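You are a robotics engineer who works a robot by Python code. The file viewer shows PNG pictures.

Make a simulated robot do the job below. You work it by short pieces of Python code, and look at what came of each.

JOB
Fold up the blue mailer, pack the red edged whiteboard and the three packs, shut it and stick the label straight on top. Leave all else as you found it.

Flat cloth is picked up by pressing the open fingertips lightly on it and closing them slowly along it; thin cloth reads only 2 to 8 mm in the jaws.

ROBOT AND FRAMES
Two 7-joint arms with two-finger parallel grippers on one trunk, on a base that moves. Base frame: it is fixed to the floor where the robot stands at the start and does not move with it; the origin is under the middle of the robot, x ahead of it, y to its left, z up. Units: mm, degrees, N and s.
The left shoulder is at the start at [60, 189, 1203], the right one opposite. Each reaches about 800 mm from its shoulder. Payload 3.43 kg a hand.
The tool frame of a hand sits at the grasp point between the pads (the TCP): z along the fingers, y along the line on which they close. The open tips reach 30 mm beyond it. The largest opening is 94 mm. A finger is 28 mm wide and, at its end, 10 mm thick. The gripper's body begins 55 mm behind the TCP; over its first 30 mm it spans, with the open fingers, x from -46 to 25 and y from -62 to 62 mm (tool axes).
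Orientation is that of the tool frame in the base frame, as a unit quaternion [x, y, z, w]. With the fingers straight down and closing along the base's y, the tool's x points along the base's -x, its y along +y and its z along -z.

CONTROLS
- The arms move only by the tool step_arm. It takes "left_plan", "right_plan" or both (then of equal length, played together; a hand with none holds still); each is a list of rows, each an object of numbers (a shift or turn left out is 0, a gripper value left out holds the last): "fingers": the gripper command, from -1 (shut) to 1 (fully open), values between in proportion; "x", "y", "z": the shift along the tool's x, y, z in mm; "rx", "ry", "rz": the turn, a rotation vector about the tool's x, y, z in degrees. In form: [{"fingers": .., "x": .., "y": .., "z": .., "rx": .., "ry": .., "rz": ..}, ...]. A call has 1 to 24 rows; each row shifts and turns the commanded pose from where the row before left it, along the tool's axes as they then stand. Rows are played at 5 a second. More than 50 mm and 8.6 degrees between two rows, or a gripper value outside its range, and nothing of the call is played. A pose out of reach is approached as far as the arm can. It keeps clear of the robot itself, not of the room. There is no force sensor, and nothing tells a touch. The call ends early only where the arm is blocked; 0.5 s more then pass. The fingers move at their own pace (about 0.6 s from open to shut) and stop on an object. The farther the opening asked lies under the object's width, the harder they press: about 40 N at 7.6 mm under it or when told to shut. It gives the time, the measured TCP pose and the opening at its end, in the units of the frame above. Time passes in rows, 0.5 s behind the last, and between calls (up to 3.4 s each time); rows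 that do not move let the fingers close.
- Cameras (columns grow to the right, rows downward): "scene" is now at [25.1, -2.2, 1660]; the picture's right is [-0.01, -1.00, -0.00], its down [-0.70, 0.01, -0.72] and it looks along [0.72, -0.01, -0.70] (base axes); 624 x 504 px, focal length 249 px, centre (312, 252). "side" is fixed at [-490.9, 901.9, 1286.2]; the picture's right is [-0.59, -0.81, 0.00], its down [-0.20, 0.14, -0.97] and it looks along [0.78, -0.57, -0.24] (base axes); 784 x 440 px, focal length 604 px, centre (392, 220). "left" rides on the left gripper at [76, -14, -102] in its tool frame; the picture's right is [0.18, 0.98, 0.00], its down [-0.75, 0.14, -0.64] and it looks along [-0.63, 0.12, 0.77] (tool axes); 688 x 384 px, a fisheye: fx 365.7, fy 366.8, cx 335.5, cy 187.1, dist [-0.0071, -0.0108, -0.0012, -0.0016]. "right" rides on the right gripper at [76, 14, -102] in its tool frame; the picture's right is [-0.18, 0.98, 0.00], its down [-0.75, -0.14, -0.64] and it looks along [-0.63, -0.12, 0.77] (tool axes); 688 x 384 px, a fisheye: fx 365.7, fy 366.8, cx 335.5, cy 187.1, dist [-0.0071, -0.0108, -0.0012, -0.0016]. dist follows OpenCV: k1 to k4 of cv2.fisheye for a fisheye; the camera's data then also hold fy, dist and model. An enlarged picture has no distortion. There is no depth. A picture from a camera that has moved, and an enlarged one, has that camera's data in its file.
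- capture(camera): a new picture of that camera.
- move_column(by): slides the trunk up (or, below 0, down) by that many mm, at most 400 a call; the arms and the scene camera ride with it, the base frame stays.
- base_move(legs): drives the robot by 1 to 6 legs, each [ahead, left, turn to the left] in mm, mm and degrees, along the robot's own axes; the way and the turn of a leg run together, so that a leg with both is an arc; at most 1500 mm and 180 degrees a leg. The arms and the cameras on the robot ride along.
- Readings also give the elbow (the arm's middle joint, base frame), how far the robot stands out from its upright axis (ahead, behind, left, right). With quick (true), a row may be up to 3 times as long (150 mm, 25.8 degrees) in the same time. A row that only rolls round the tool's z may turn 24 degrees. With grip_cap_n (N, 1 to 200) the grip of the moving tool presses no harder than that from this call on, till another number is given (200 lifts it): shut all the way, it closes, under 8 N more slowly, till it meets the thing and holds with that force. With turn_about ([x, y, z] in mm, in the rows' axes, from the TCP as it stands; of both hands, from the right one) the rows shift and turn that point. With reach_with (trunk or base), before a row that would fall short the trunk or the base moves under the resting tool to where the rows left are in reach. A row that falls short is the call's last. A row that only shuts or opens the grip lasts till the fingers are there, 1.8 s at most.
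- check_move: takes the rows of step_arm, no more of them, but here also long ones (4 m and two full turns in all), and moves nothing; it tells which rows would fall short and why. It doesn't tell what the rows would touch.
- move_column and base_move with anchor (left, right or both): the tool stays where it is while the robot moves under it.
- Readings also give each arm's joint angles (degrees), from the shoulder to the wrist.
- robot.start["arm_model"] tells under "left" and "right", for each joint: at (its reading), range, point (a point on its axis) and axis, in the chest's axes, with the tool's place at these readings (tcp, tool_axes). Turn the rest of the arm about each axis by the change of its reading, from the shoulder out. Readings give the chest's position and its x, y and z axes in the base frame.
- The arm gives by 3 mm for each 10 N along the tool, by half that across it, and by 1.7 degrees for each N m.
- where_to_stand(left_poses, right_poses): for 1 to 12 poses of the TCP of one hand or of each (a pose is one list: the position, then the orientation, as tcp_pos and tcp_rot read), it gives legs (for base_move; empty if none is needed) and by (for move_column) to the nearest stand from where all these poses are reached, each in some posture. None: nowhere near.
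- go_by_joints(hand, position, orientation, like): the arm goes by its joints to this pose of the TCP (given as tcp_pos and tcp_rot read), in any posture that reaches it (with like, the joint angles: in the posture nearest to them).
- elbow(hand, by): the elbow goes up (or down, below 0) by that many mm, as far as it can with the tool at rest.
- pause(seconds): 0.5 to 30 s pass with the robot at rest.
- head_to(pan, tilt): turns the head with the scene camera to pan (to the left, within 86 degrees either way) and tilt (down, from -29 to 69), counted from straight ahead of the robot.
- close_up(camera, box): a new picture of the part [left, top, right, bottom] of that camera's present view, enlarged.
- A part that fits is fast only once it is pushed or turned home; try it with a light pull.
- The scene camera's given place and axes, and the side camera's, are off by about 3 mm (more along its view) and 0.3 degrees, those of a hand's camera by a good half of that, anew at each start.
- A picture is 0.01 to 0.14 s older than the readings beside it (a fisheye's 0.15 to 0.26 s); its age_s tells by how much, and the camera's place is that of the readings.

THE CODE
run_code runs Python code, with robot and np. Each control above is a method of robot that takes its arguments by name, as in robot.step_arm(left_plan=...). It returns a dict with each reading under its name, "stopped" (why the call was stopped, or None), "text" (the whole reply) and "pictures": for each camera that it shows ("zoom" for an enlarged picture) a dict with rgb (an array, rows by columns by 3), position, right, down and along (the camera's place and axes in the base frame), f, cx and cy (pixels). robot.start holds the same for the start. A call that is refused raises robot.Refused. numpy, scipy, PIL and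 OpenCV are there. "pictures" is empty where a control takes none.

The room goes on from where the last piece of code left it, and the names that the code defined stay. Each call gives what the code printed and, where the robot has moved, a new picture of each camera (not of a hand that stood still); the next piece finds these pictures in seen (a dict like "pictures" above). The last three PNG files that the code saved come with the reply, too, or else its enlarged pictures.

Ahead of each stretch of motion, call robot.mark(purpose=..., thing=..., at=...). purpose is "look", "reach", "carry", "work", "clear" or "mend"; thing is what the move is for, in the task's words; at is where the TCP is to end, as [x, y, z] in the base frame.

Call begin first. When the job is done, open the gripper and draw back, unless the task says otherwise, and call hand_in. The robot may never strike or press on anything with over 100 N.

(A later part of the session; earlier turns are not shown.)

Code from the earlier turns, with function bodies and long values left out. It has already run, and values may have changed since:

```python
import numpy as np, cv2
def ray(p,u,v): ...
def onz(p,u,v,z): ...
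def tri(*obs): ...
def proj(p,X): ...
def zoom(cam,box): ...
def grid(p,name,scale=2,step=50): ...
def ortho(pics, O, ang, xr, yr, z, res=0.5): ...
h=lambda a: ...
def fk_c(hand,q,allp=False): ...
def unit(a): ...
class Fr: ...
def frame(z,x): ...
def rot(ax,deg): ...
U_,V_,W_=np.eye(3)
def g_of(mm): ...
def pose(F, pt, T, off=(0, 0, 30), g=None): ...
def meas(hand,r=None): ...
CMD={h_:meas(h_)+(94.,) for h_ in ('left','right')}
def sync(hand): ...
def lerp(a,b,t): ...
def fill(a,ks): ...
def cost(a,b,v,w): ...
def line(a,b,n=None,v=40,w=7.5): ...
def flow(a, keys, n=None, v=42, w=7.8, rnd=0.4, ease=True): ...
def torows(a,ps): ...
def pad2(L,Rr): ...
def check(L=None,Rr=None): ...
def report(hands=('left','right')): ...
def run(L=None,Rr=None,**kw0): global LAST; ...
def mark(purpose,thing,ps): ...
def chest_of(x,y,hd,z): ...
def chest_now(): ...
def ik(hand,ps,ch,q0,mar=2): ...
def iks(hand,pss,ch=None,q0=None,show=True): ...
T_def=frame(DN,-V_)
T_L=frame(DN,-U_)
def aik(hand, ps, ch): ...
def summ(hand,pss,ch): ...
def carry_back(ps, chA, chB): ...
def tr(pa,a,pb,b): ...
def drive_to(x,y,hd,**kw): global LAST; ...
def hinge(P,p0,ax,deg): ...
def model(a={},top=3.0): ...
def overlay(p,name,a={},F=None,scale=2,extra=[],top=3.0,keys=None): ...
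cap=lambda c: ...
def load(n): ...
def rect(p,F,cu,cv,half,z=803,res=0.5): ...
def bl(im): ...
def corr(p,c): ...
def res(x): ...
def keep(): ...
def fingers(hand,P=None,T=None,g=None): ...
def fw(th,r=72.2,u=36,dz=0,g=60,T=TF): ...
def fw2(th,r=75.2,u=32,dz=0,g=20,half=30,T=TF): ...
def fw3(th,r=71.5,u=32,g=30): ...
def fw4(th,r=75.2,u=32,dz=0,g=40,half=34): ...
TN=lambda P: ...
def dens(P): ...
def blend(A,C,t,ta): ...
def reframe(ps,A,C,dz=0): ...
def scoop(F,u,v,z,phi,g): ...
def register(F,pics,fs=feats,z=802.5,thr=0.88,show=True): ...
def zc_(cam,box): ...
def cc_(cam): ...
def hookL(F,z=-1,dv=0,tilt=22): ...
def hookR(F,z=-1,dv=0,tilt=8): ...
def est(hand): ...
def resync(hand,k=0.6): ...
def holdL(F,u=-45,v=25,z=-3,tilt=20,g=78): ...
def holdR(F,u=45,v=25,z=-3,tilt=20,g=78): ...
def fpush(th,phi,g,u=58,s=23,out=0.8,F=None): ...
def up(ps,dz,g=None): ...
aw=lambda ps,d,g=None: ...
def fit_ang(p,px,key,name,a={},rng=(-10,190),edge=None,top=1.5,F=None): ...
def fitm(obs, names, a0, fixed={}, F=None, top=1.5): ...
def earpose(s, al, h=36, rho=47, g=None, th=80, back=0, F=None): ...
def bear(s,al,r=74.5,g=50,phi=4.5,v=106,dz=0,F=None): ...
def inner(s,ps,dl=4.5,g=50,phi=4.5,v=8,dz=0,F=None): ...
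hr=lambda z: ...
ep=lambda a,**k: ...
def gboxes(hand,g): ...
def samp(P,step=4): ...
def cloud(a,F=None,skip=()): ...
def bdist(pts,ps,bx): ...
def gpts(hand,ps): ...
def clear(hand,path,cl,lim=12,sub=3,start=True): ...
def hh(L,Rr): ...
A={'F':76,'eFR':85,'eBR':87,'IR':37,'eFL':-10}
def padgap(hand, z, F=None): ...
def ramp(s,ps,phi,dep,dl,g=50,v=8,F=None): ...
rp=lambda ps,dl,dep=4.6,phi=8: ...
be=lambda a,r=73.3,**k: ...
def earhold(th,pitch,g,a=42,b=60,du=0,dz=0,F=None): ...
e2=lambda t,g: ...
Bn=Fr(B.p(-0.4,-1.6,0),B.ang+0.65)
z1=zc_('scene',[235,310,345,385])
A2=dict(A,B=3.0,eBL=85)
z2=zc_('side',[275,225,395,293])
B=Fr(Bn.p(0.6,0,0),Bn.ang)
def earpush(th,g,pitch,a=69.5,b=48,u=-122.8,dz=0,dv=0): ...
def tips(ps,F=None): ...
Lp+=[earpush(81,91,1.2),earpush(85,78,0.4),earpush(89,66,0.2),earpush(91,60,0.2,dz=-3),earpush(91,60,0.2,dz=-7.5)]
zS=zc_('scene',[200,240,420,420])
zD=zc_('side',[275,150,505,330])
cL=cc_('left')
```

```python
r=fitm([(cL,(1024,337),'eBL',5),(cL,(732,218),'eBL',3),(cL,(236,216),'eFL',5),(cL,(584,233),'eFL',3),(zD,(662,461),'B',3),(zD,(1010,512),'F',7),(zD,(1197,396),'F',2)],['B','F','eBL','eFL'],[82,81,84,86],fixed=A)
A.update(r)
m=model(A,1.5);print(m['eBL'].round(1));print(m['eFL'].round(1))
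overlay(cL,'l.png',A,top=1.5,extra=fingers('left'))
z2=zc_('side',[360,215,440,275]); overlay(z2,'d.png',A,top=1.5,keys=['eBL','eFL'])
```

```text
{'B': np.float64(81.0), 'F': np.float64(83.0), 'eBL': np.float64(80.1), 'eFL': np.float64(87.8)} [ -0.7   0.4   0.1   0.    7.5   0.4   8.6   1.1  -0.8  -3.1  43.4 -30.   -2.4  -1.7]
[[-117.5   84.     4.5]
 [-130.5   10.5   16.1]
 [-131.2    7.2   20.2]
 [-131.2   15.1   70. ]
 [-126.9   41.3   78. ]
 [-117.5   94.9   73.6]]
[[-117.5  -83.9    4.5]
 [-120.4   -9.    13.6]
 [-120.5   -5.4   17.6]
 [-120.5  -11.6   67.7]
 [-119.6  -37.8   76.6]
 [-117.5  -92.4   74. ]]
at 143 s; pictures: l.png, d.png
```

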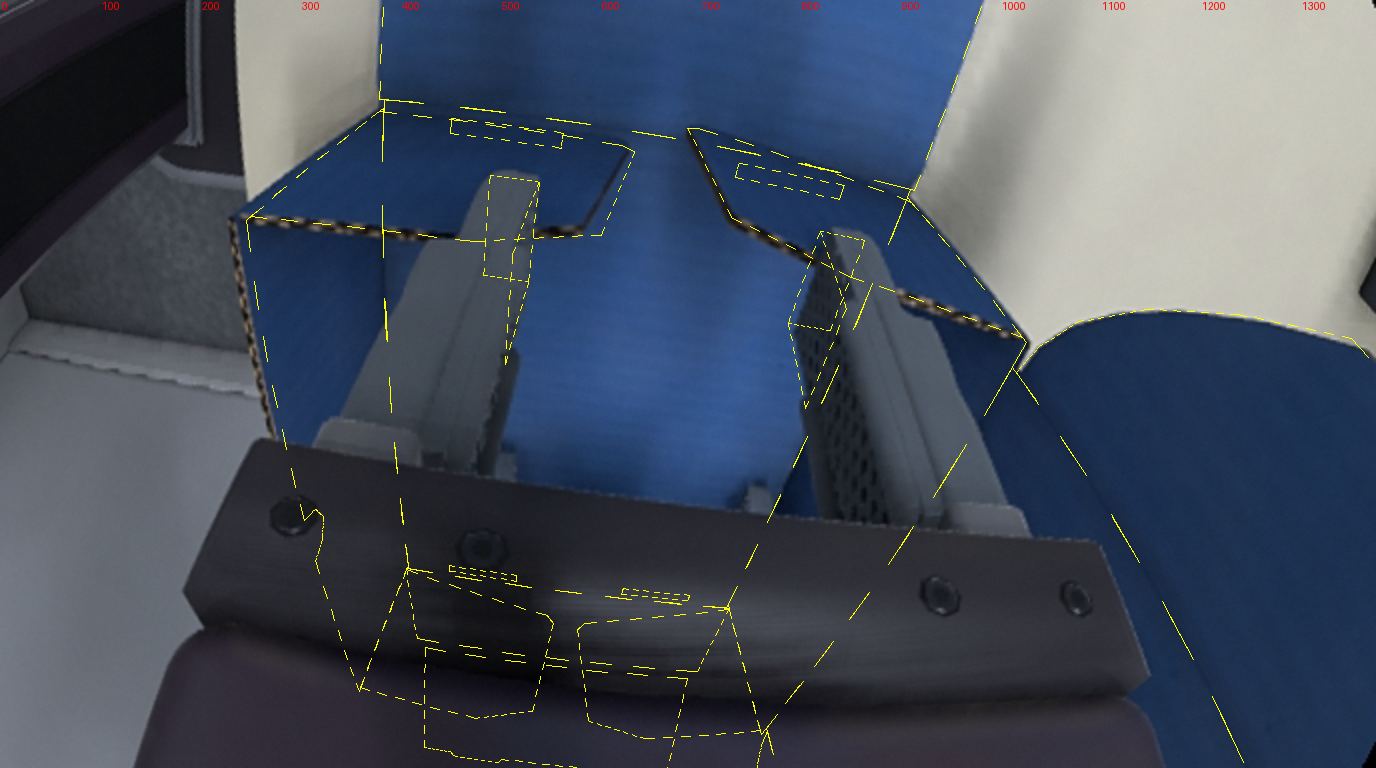

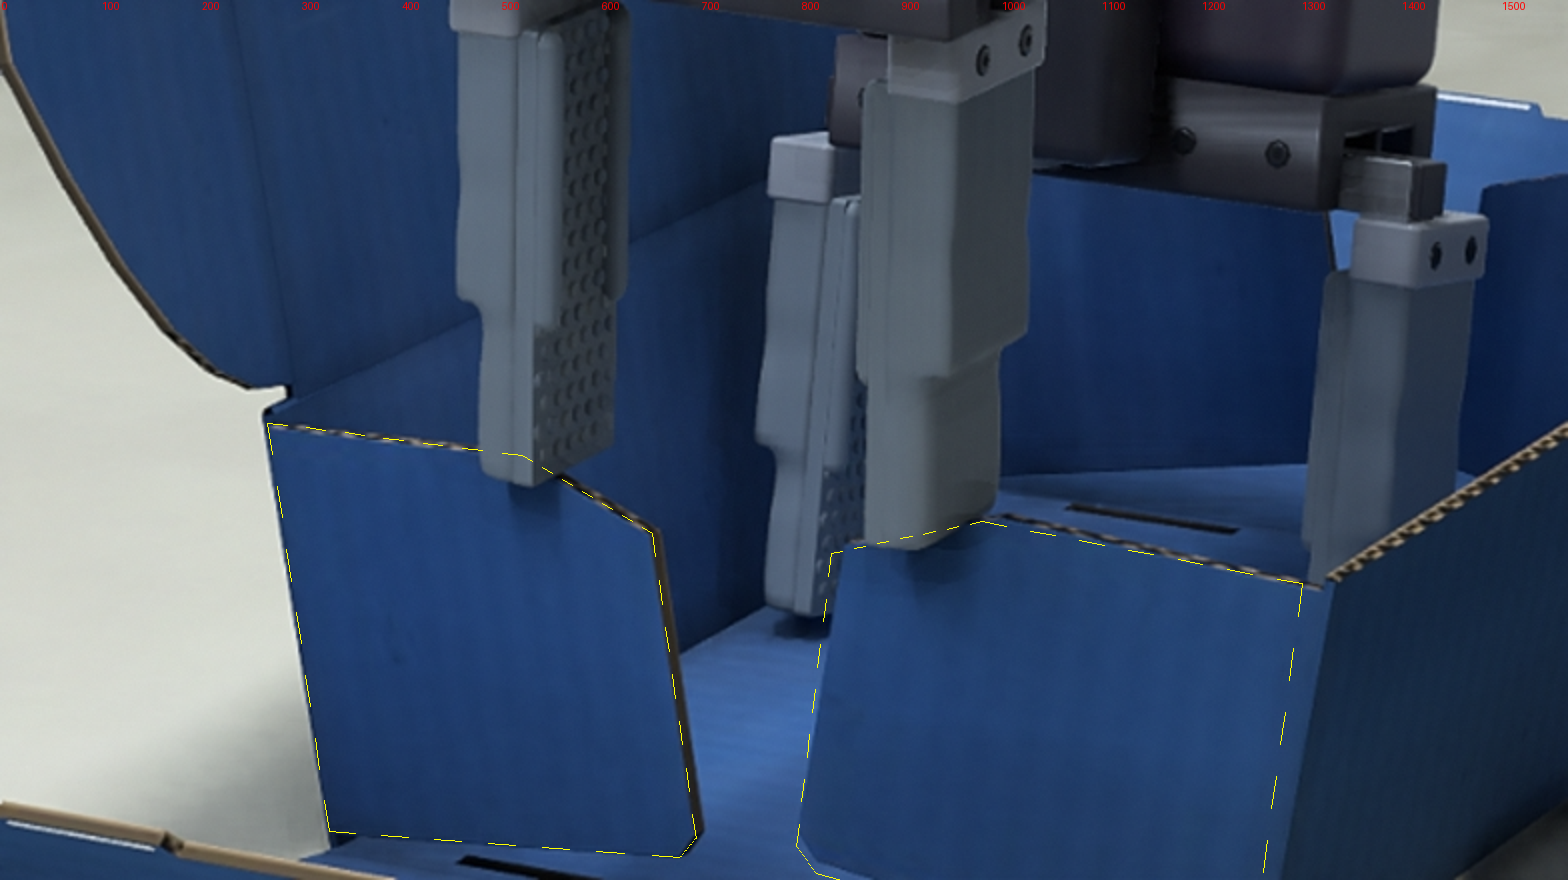

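```python
def earspress(g,z,pitch,u=-122.8,v=4.0): return pose(B,(u,v,z),rot(U_,-pitch)@T_L,off=(0,0,30),g=g)
Lp=[earspress(54,64,0),earspress(47,63.5,-0.5),earspress(40,62.5,-1.0),earspress(35,61.5,-1.3)]
print([tips(p) for p in Lp[-1:]])
mark('work','blue mailer: draw the front and back walls upright by their ears',Lp[-1])
run(Lp,None)
print(tips((*meas('left'),35)))
A.update(B=90,F=90,eBL=80,eFL=87)
zS=zc_('scene',[200,240,420,420]); zD=zc_('side',[330,190,490,300]); cL=cc_('left')
overlay(zS,'s.png',A,top=1.5); overlay(zD,'d.png',A,top=1.5); overlay(cL,'l.png',A,top=1.5)
```

```text
[[array([-122.8,   21.5,   61.9]), array([-122.8,  -13.5,   61.1])]]
left tip(box) [-123.62    2.71   68.01] err [-0.59 -1.53  6.51] rot err [0.46 0.44 0.05] grip 33.7 q [-1.4, 27.7, 49.7, 82.5, -1.6, 18.6, -84.2]
right tip(box) [29.94 15.4   4.93] err [-0.98  0.22  8.2 ] rot err [ 0.03 -0.29  0.28] grip 93.8 q [-24.6, 67.6, 4.4, 88.7, 30.9, 17.9, -97.3]
t 144.2 chest [262.1, -235.2, 1203.6]
[array([-123.6,   20.2,   68.6]), array([-123.6,  -14.8,   67.5])]
at 144 s; pictures: scene, left, side, s.png, d.png, l.png
```

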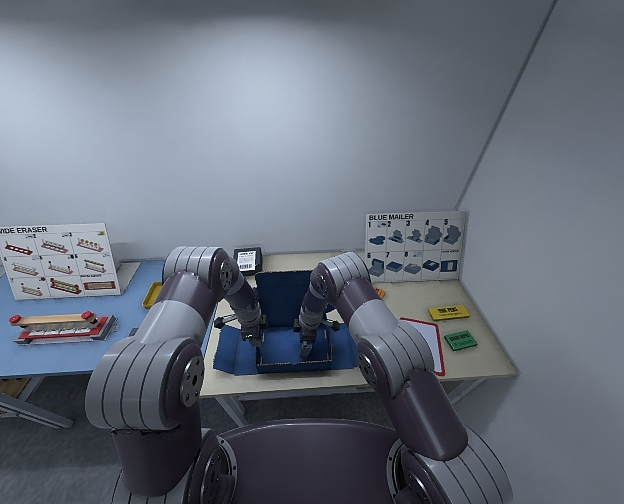

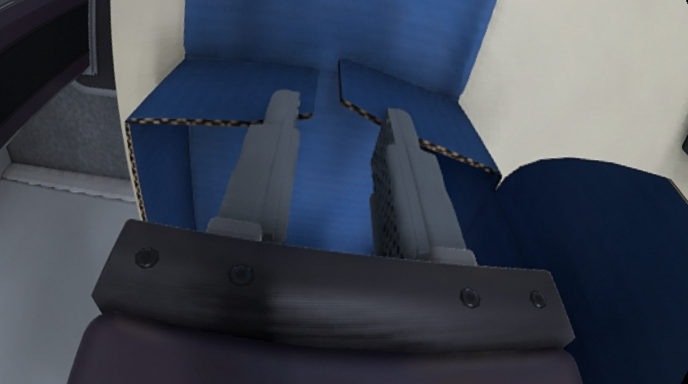

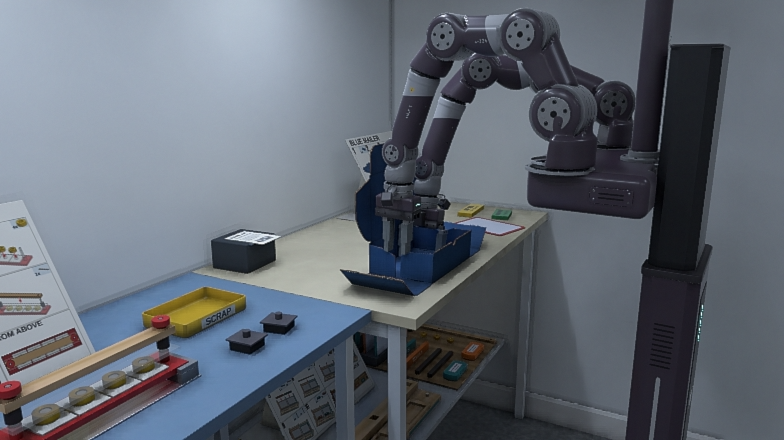

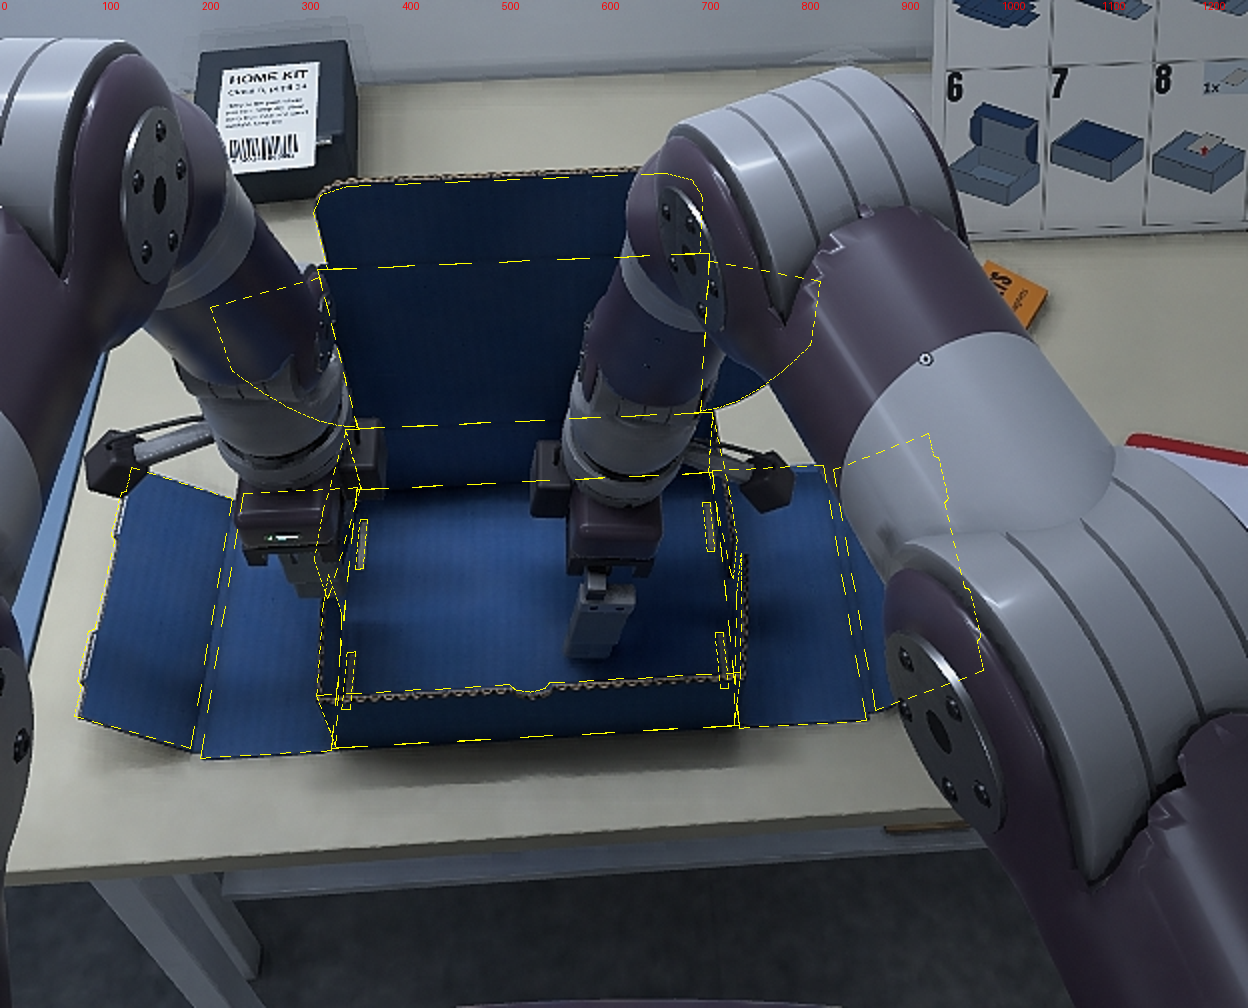

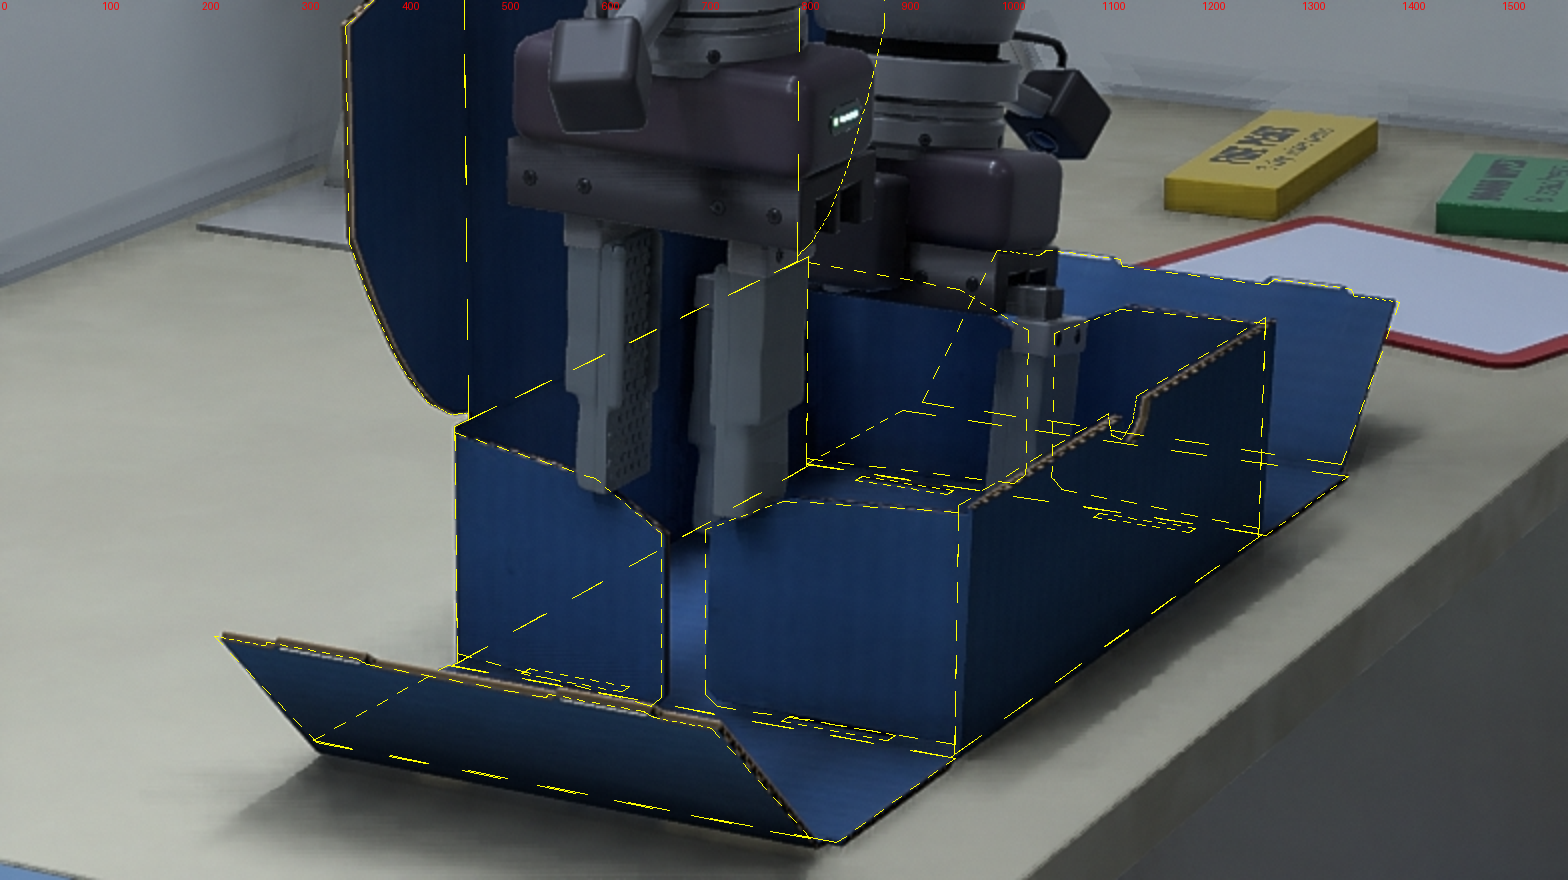

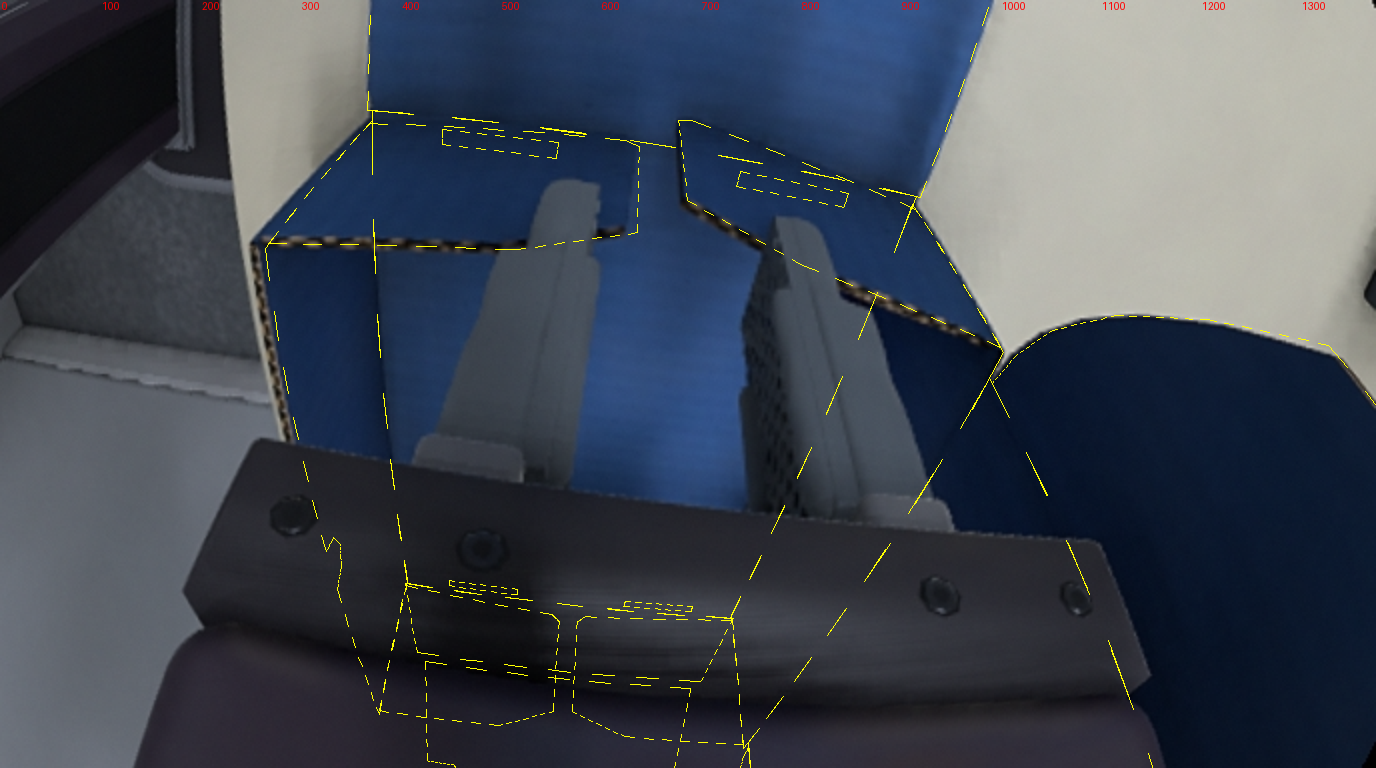

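```python
A.update(F=89,B=90)
def roll(s,ph,I,d,tl,g,v=0,F=None,pen=0.0):
    # back corner of the inner fingertip, or its pad corner, rests on the inner wall; d = place of the back corner
    F=F or B;e=lambda x:np.array([s*np.cos(np.radians(x)),0,np.sin(np.radians(x))]);ps=ph+I
    n=np.array([s*np.sin(np.radians(ps)),0,-np.cos(np.radians(ps))])
    S=np.array([s*120.5,v,1.5])+76*e(ph)+6.5*e(ph+I/2);T=rot(V_,s*tl)@T_def
    if ps<=180-tl: return pose(F,S+d*e(ps)+(1.5-pen)*n,T,off=(0,s*(g/2+10),30),g=g)
    return pose(F,S+(d-10)*e(ps)+(1.5-pen)*n,T,off=(0,s*g/2,30),g=g)
def peg(s,u,z,tl,g=0,v=0,F=None): return pose(F or B,(s*u,v,z),rot(V_,s*tl)@T_def,off=(0,s*(g/2+10),30),g=g)
def lag(path,g0):
    gs=[g0]+[p[2] for p in path[:-1]]
    return [(p[0],p[1],g) for p,g in zip(path,gs)]
k1=holdR(B,u=55,v=6,z=100,tilt=12,g=0)
k3=peg(1,292,66,38);k4=peg(1,250,20,40)
k2=lerp(k1,k3,0.6);k2=(k2[0]+np.array([0,0,22.]),k2[1],0)
R1=flow(CMD['right'],[k1,k2,k3,k4],v=44,w=8.3)
st=[(0,38,36,40,0),(6,44,36,40,0),(14,49,36,39,0),(24,53,36,37,6),(35,57,36,34,13),(47,62,36,31,20),(59,68,36,28,27),(70,74,36,24,32),(79,80,37,20,36),(86,87,38,16,39),(90,97,40,13,42)]
R2=[roll(1,*x) for x in st]
for x,p in zip(st,R2): print(x,tips(p))
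Rp=R1+lag(R2,0)
print(len(R1),len(Rp));print(check(None,Rp[:24])[:200])
summ('right',Rp[::3],chest_now())
clear('right',R1,cloud(A,skip=('base',)),lim=14)
clear('right',R2,cloud(A,skip=('base','SR','IR')),lim=20,start=False)
hh([CMD['left']]*len(Rp),Rp)
```

```text
(0, 38, 36, 40, 0) [array([239.6,  -0. ,  18.2]), array([239.6,  -0. ,  18.2])]
(6, 44, 36, 40, 0) [array([233.8,  -0. ,  32.7]), array([233.8,  -0. ,  32.7])]
(14, 49, 36, 39, 0) [array([224.8,  -0. ,  49. ]), array([224.8,  -0. ,  49. ])]
(24, 53, 36, 37, 6) [array([211.6,  -0. ,  66.1]), array([216.4,   0. ,  62.5])]
(35, 57, 36, 34, 13) [array([194.2,  -0. ,  81.3]), array([205. ,  -0. ,  74.1])]
(47, 62, 36, 31, 20) [array([172. ,  -0. ,  92.8]), array([189.1,  -0. ,  82.5])]
(59, 68, 36, 28, 27) [array([147.7,   0. ,  98.1]), array([171.5,   0. ,  85.4])]
(70, 74, 36, 24, 32) [array([125.5,  -0. ,  97.4]), array([154.7,  -0. ,  84.4])]
(79, 80, 37, 20, 36) [array([107.2,  -0. ,  93. ]), array([141.1,   0. ,  80.7])]
(86, 87, 38, 16, 39) [array([94.1,  0. , 87.2]), array([131.5,   0. ,  76.5])]
(90, 97, 40, 13, 42) [array([85.7,  0. , 79.6]), array([126.6,   0. ,  70.2])]
16 27
CHECK: every row is in reach
every row is in reach
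  right (15, array([-24.,  38.,  89.,   4.,  14.,  45., -78.]), array([-24.,  62.,  11.,  87.,  31.,  19., -98.]))
  right (16, array([-16.,  15.,  93.,  22.,  19.,  51., -78.]), array([ -16.,   63.,  -18.,  113.,   37.,   26., -100.]))
  right (12, array([ -3.,  18.,  85.,  33.,  27.,  53., -75.]), array([ -3.,  49.,  13.,  96.,  40.,  34., -93.]))
  right (10, array([ 10.,  28.,  67.,  49.,  34.,  54., -71.]), array([ 10.,  66., -14., 108.,  43.,  41., -85.]))
  right (4, array([ 22.,  47.,  41.,  64.,  39.,  54., -66.]), array([ 22.,  61.,  11.,  86.,  42.,  49., -71.]))
  right (6, array([ 22.,  58.,  42.,  56.,  46.,  54., -63.]), array([ 22.,  85., -16.,  95.,  51.,  49., -70.]))
  right (6, array([ 18.,  45.,  54.,  55.,  47.,  53., -59.]), array([ 18.,  64.,  11.,  89.,  54.,  47., -69.]))
  right (13, array([  8.,  19.,  88.,  32.,  39.,  54., -38.]), array([  8.,  54.,   9., 101.,  57.,  37., -63.]))
  right (14, array([ -6.,  13.,  92.,  33.,  29.,  45., -18.]), array([ -6.,  54.,   2., 108.,  55.,  25., -48.]))
right near: {('tip-', 'B'): (13.8, 0), ('fin-', 'B'): (8.8, 0), ('body', 'B'): (11.4, 0), ('fin-', 'Lid'): (8.9, 0), ('body', 'Lid'): (8.8, 0), ('body', 'fR'): (11.8, 5), ('tip+', 'IR'): (7.7, 14), ('fin+', 'IR'): (2.8, 15)}
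right near: {('tip-', 'eFR'): (4.8, 9), ('tip-', 'eBR'): (5.6, 9)}
hand-hand min 85 at 0
at 144 s; pictures: scene, side
```

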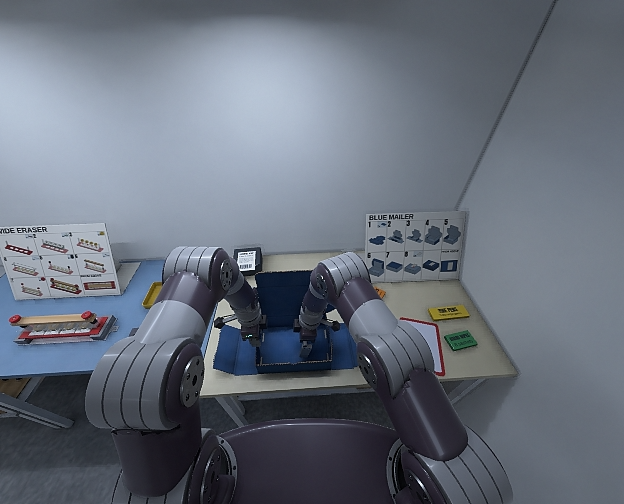

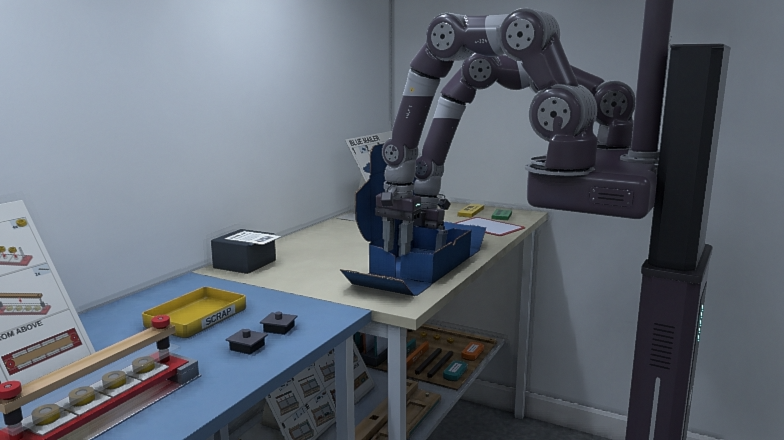

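```python
mark('reach','blue mailer: right side wall',k4)
run(None,R1)
zS=zc_('scene',[200,240,420,420]); zD=zc_('side',[330,190,490,300]); cR=cc_('right')
overlay(zS,'s.png',A,top=1.5); overlay(zD,'d.png',A,top=1.5); overlay(cR,'r.png',A,top=1.5,extra=fingers('right'))
```

```text
left tip(box) [-123.35    2.97   67.72] err [-0.37 -1.3   6.21] rot err [0.52 0.34 0.3 ] grip 33.6 q [-1.2, 27.5, 49.8, 82.7, -1.1, 18.3, -84.6]
right tip(box) [258.26   0.35  12.71] err [ 0.59  0.28 -0.85] rot err [ 0.2  -0.02  0.03] grip 0.2 q [22.3, 72.6, 7.7, 83.6, 51.0, 48.6, -70.6]
t 147.9 chest [264.1, -235.7, 1203.9]
at 148 s; pictures: scene, right, side, s.png, d.png, r.png
```

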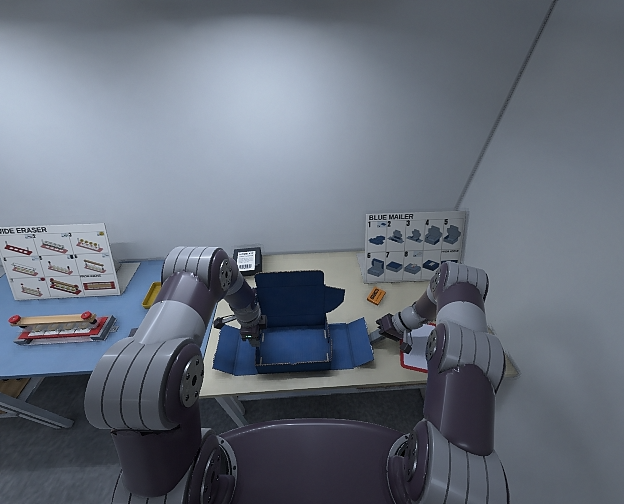

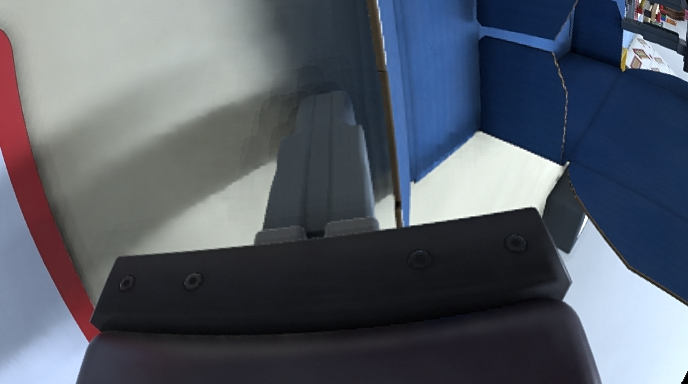

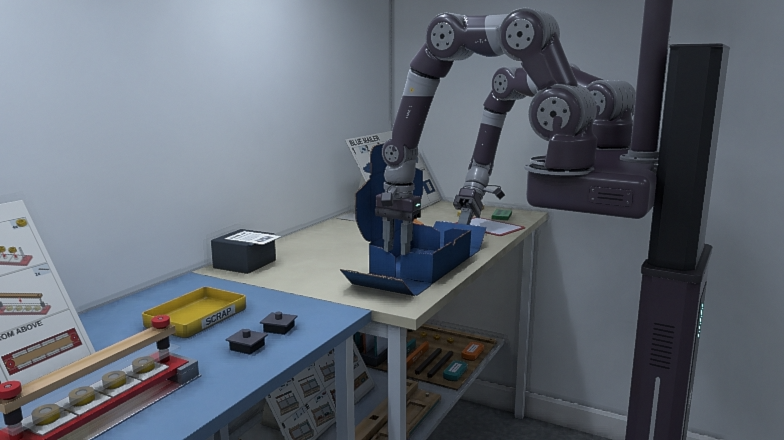

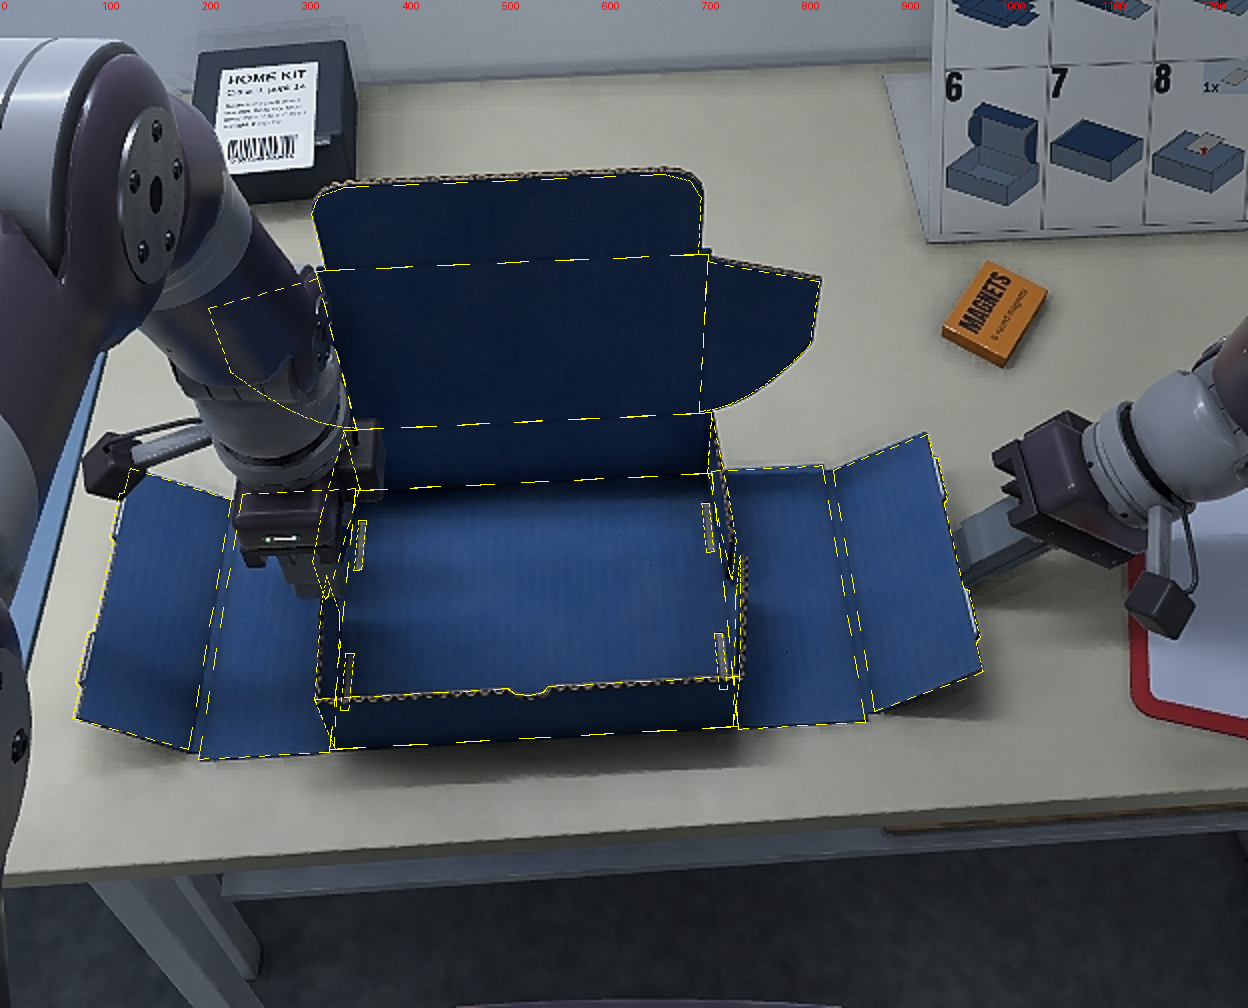

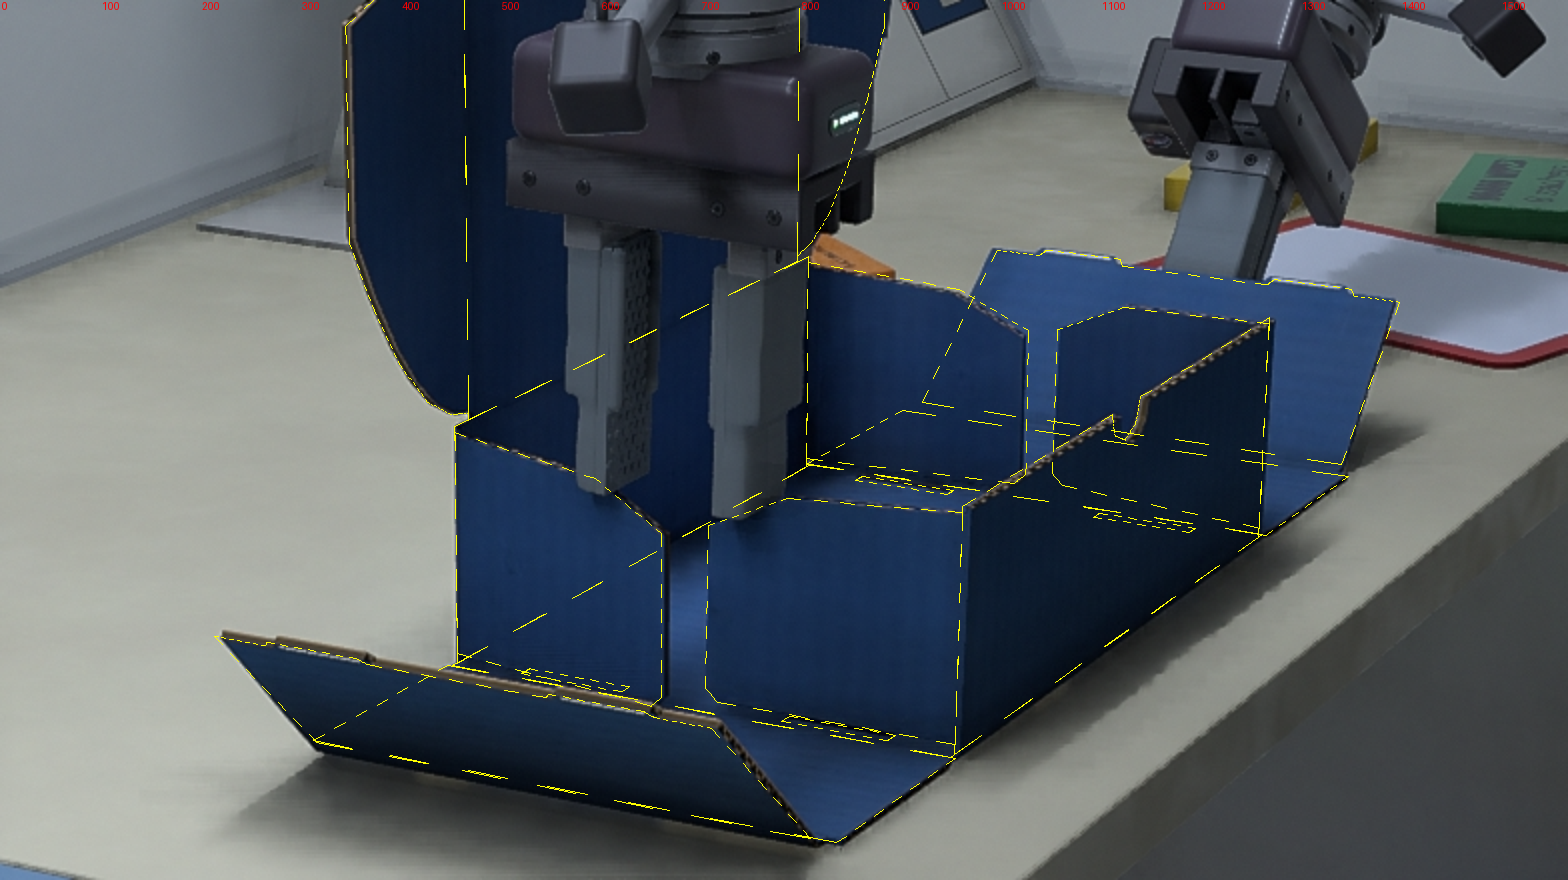

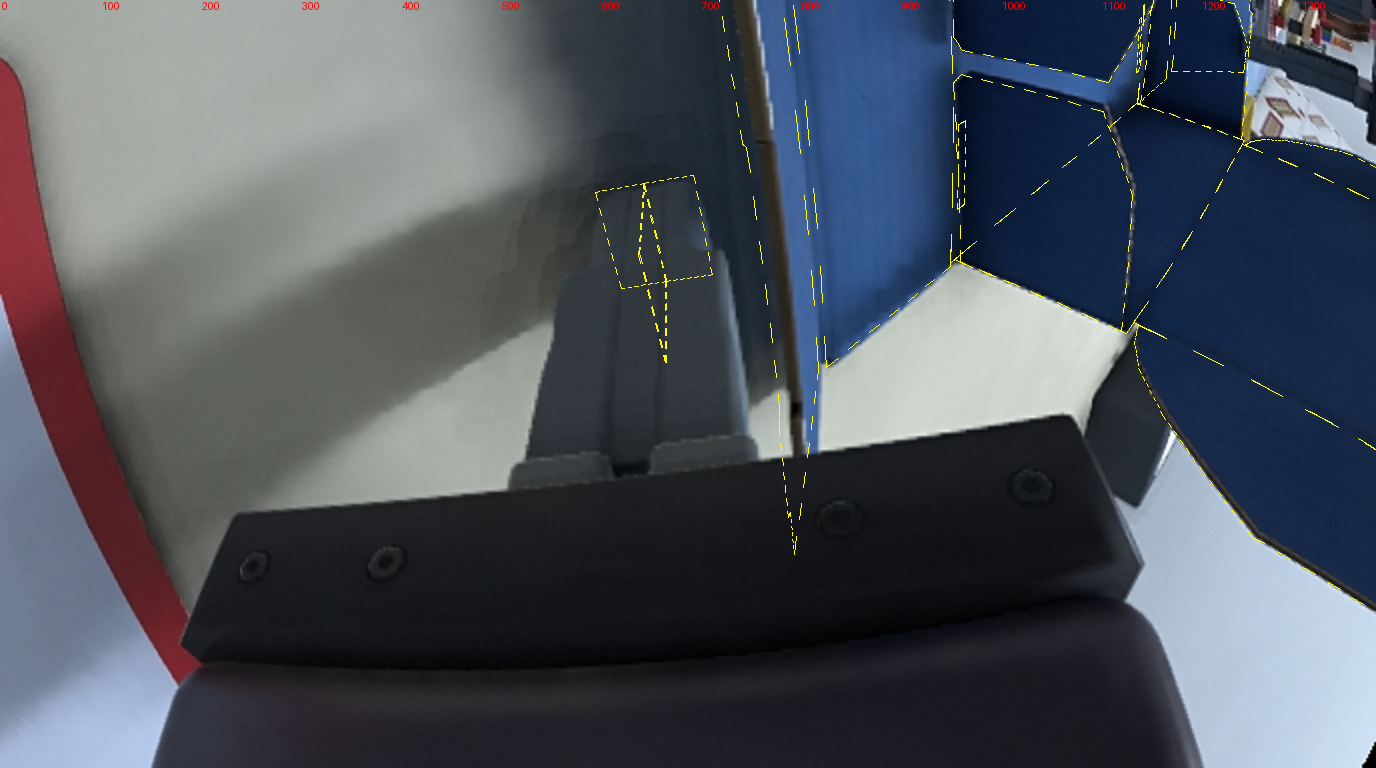

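```python
st=[(0,38,36,40,0),(6,44,36,40,0),(14,49,36,39,0),(24,54,36,37,7),(35,58,36,34,15),(47,63,36,31,23),(59,68,36,28,30),(70,74,36,24,36),(79,80,37,20,41),(86,87,38,16,45),(90,97,40,13,45)]
R2=lag([roll(1,*x) for x in st],0)
mark('work','blue mailer: fold the right side wall up and over the ears',R2[-1])
run(None,R2)
A.update(SR=90,IR=97,eFR=90,eBR=90)
zS=zc_('scene',[240,260,400,390]); zD=zc_('side',[350,190,490,290]); cR=cc_('right')
overlay(zS,'s.png',A,top=1.5); overlay(zD,'d.png',A,top=1.5); overlay(cR,'r.png',A,top=1.5,extra=fingers('right'))
```

```text
left tip(box) [-123.37    3.24   67.61] err [-0.56 -0.99  6.11] rot err [0.45 0.03 0.2 ] grip 33.6 q [-1.2, 27.4, 52.7, 79.7, -0.8, 18.4, -85.1]
right tip(box) [106.8    0.48  75.16] err [-0.83  0.46  0.59] rot err [ 0.01 -0.08 -0.12] grip 45.7 q [-13.3, 54.1, 5.3, 104.9, 44.4, 18.2, -31.9]
t 150.6 chest [264.8, -235.3, 1210.3]
at 151 s; pictures: scene, right, side, s.png, d.png, r.png
```

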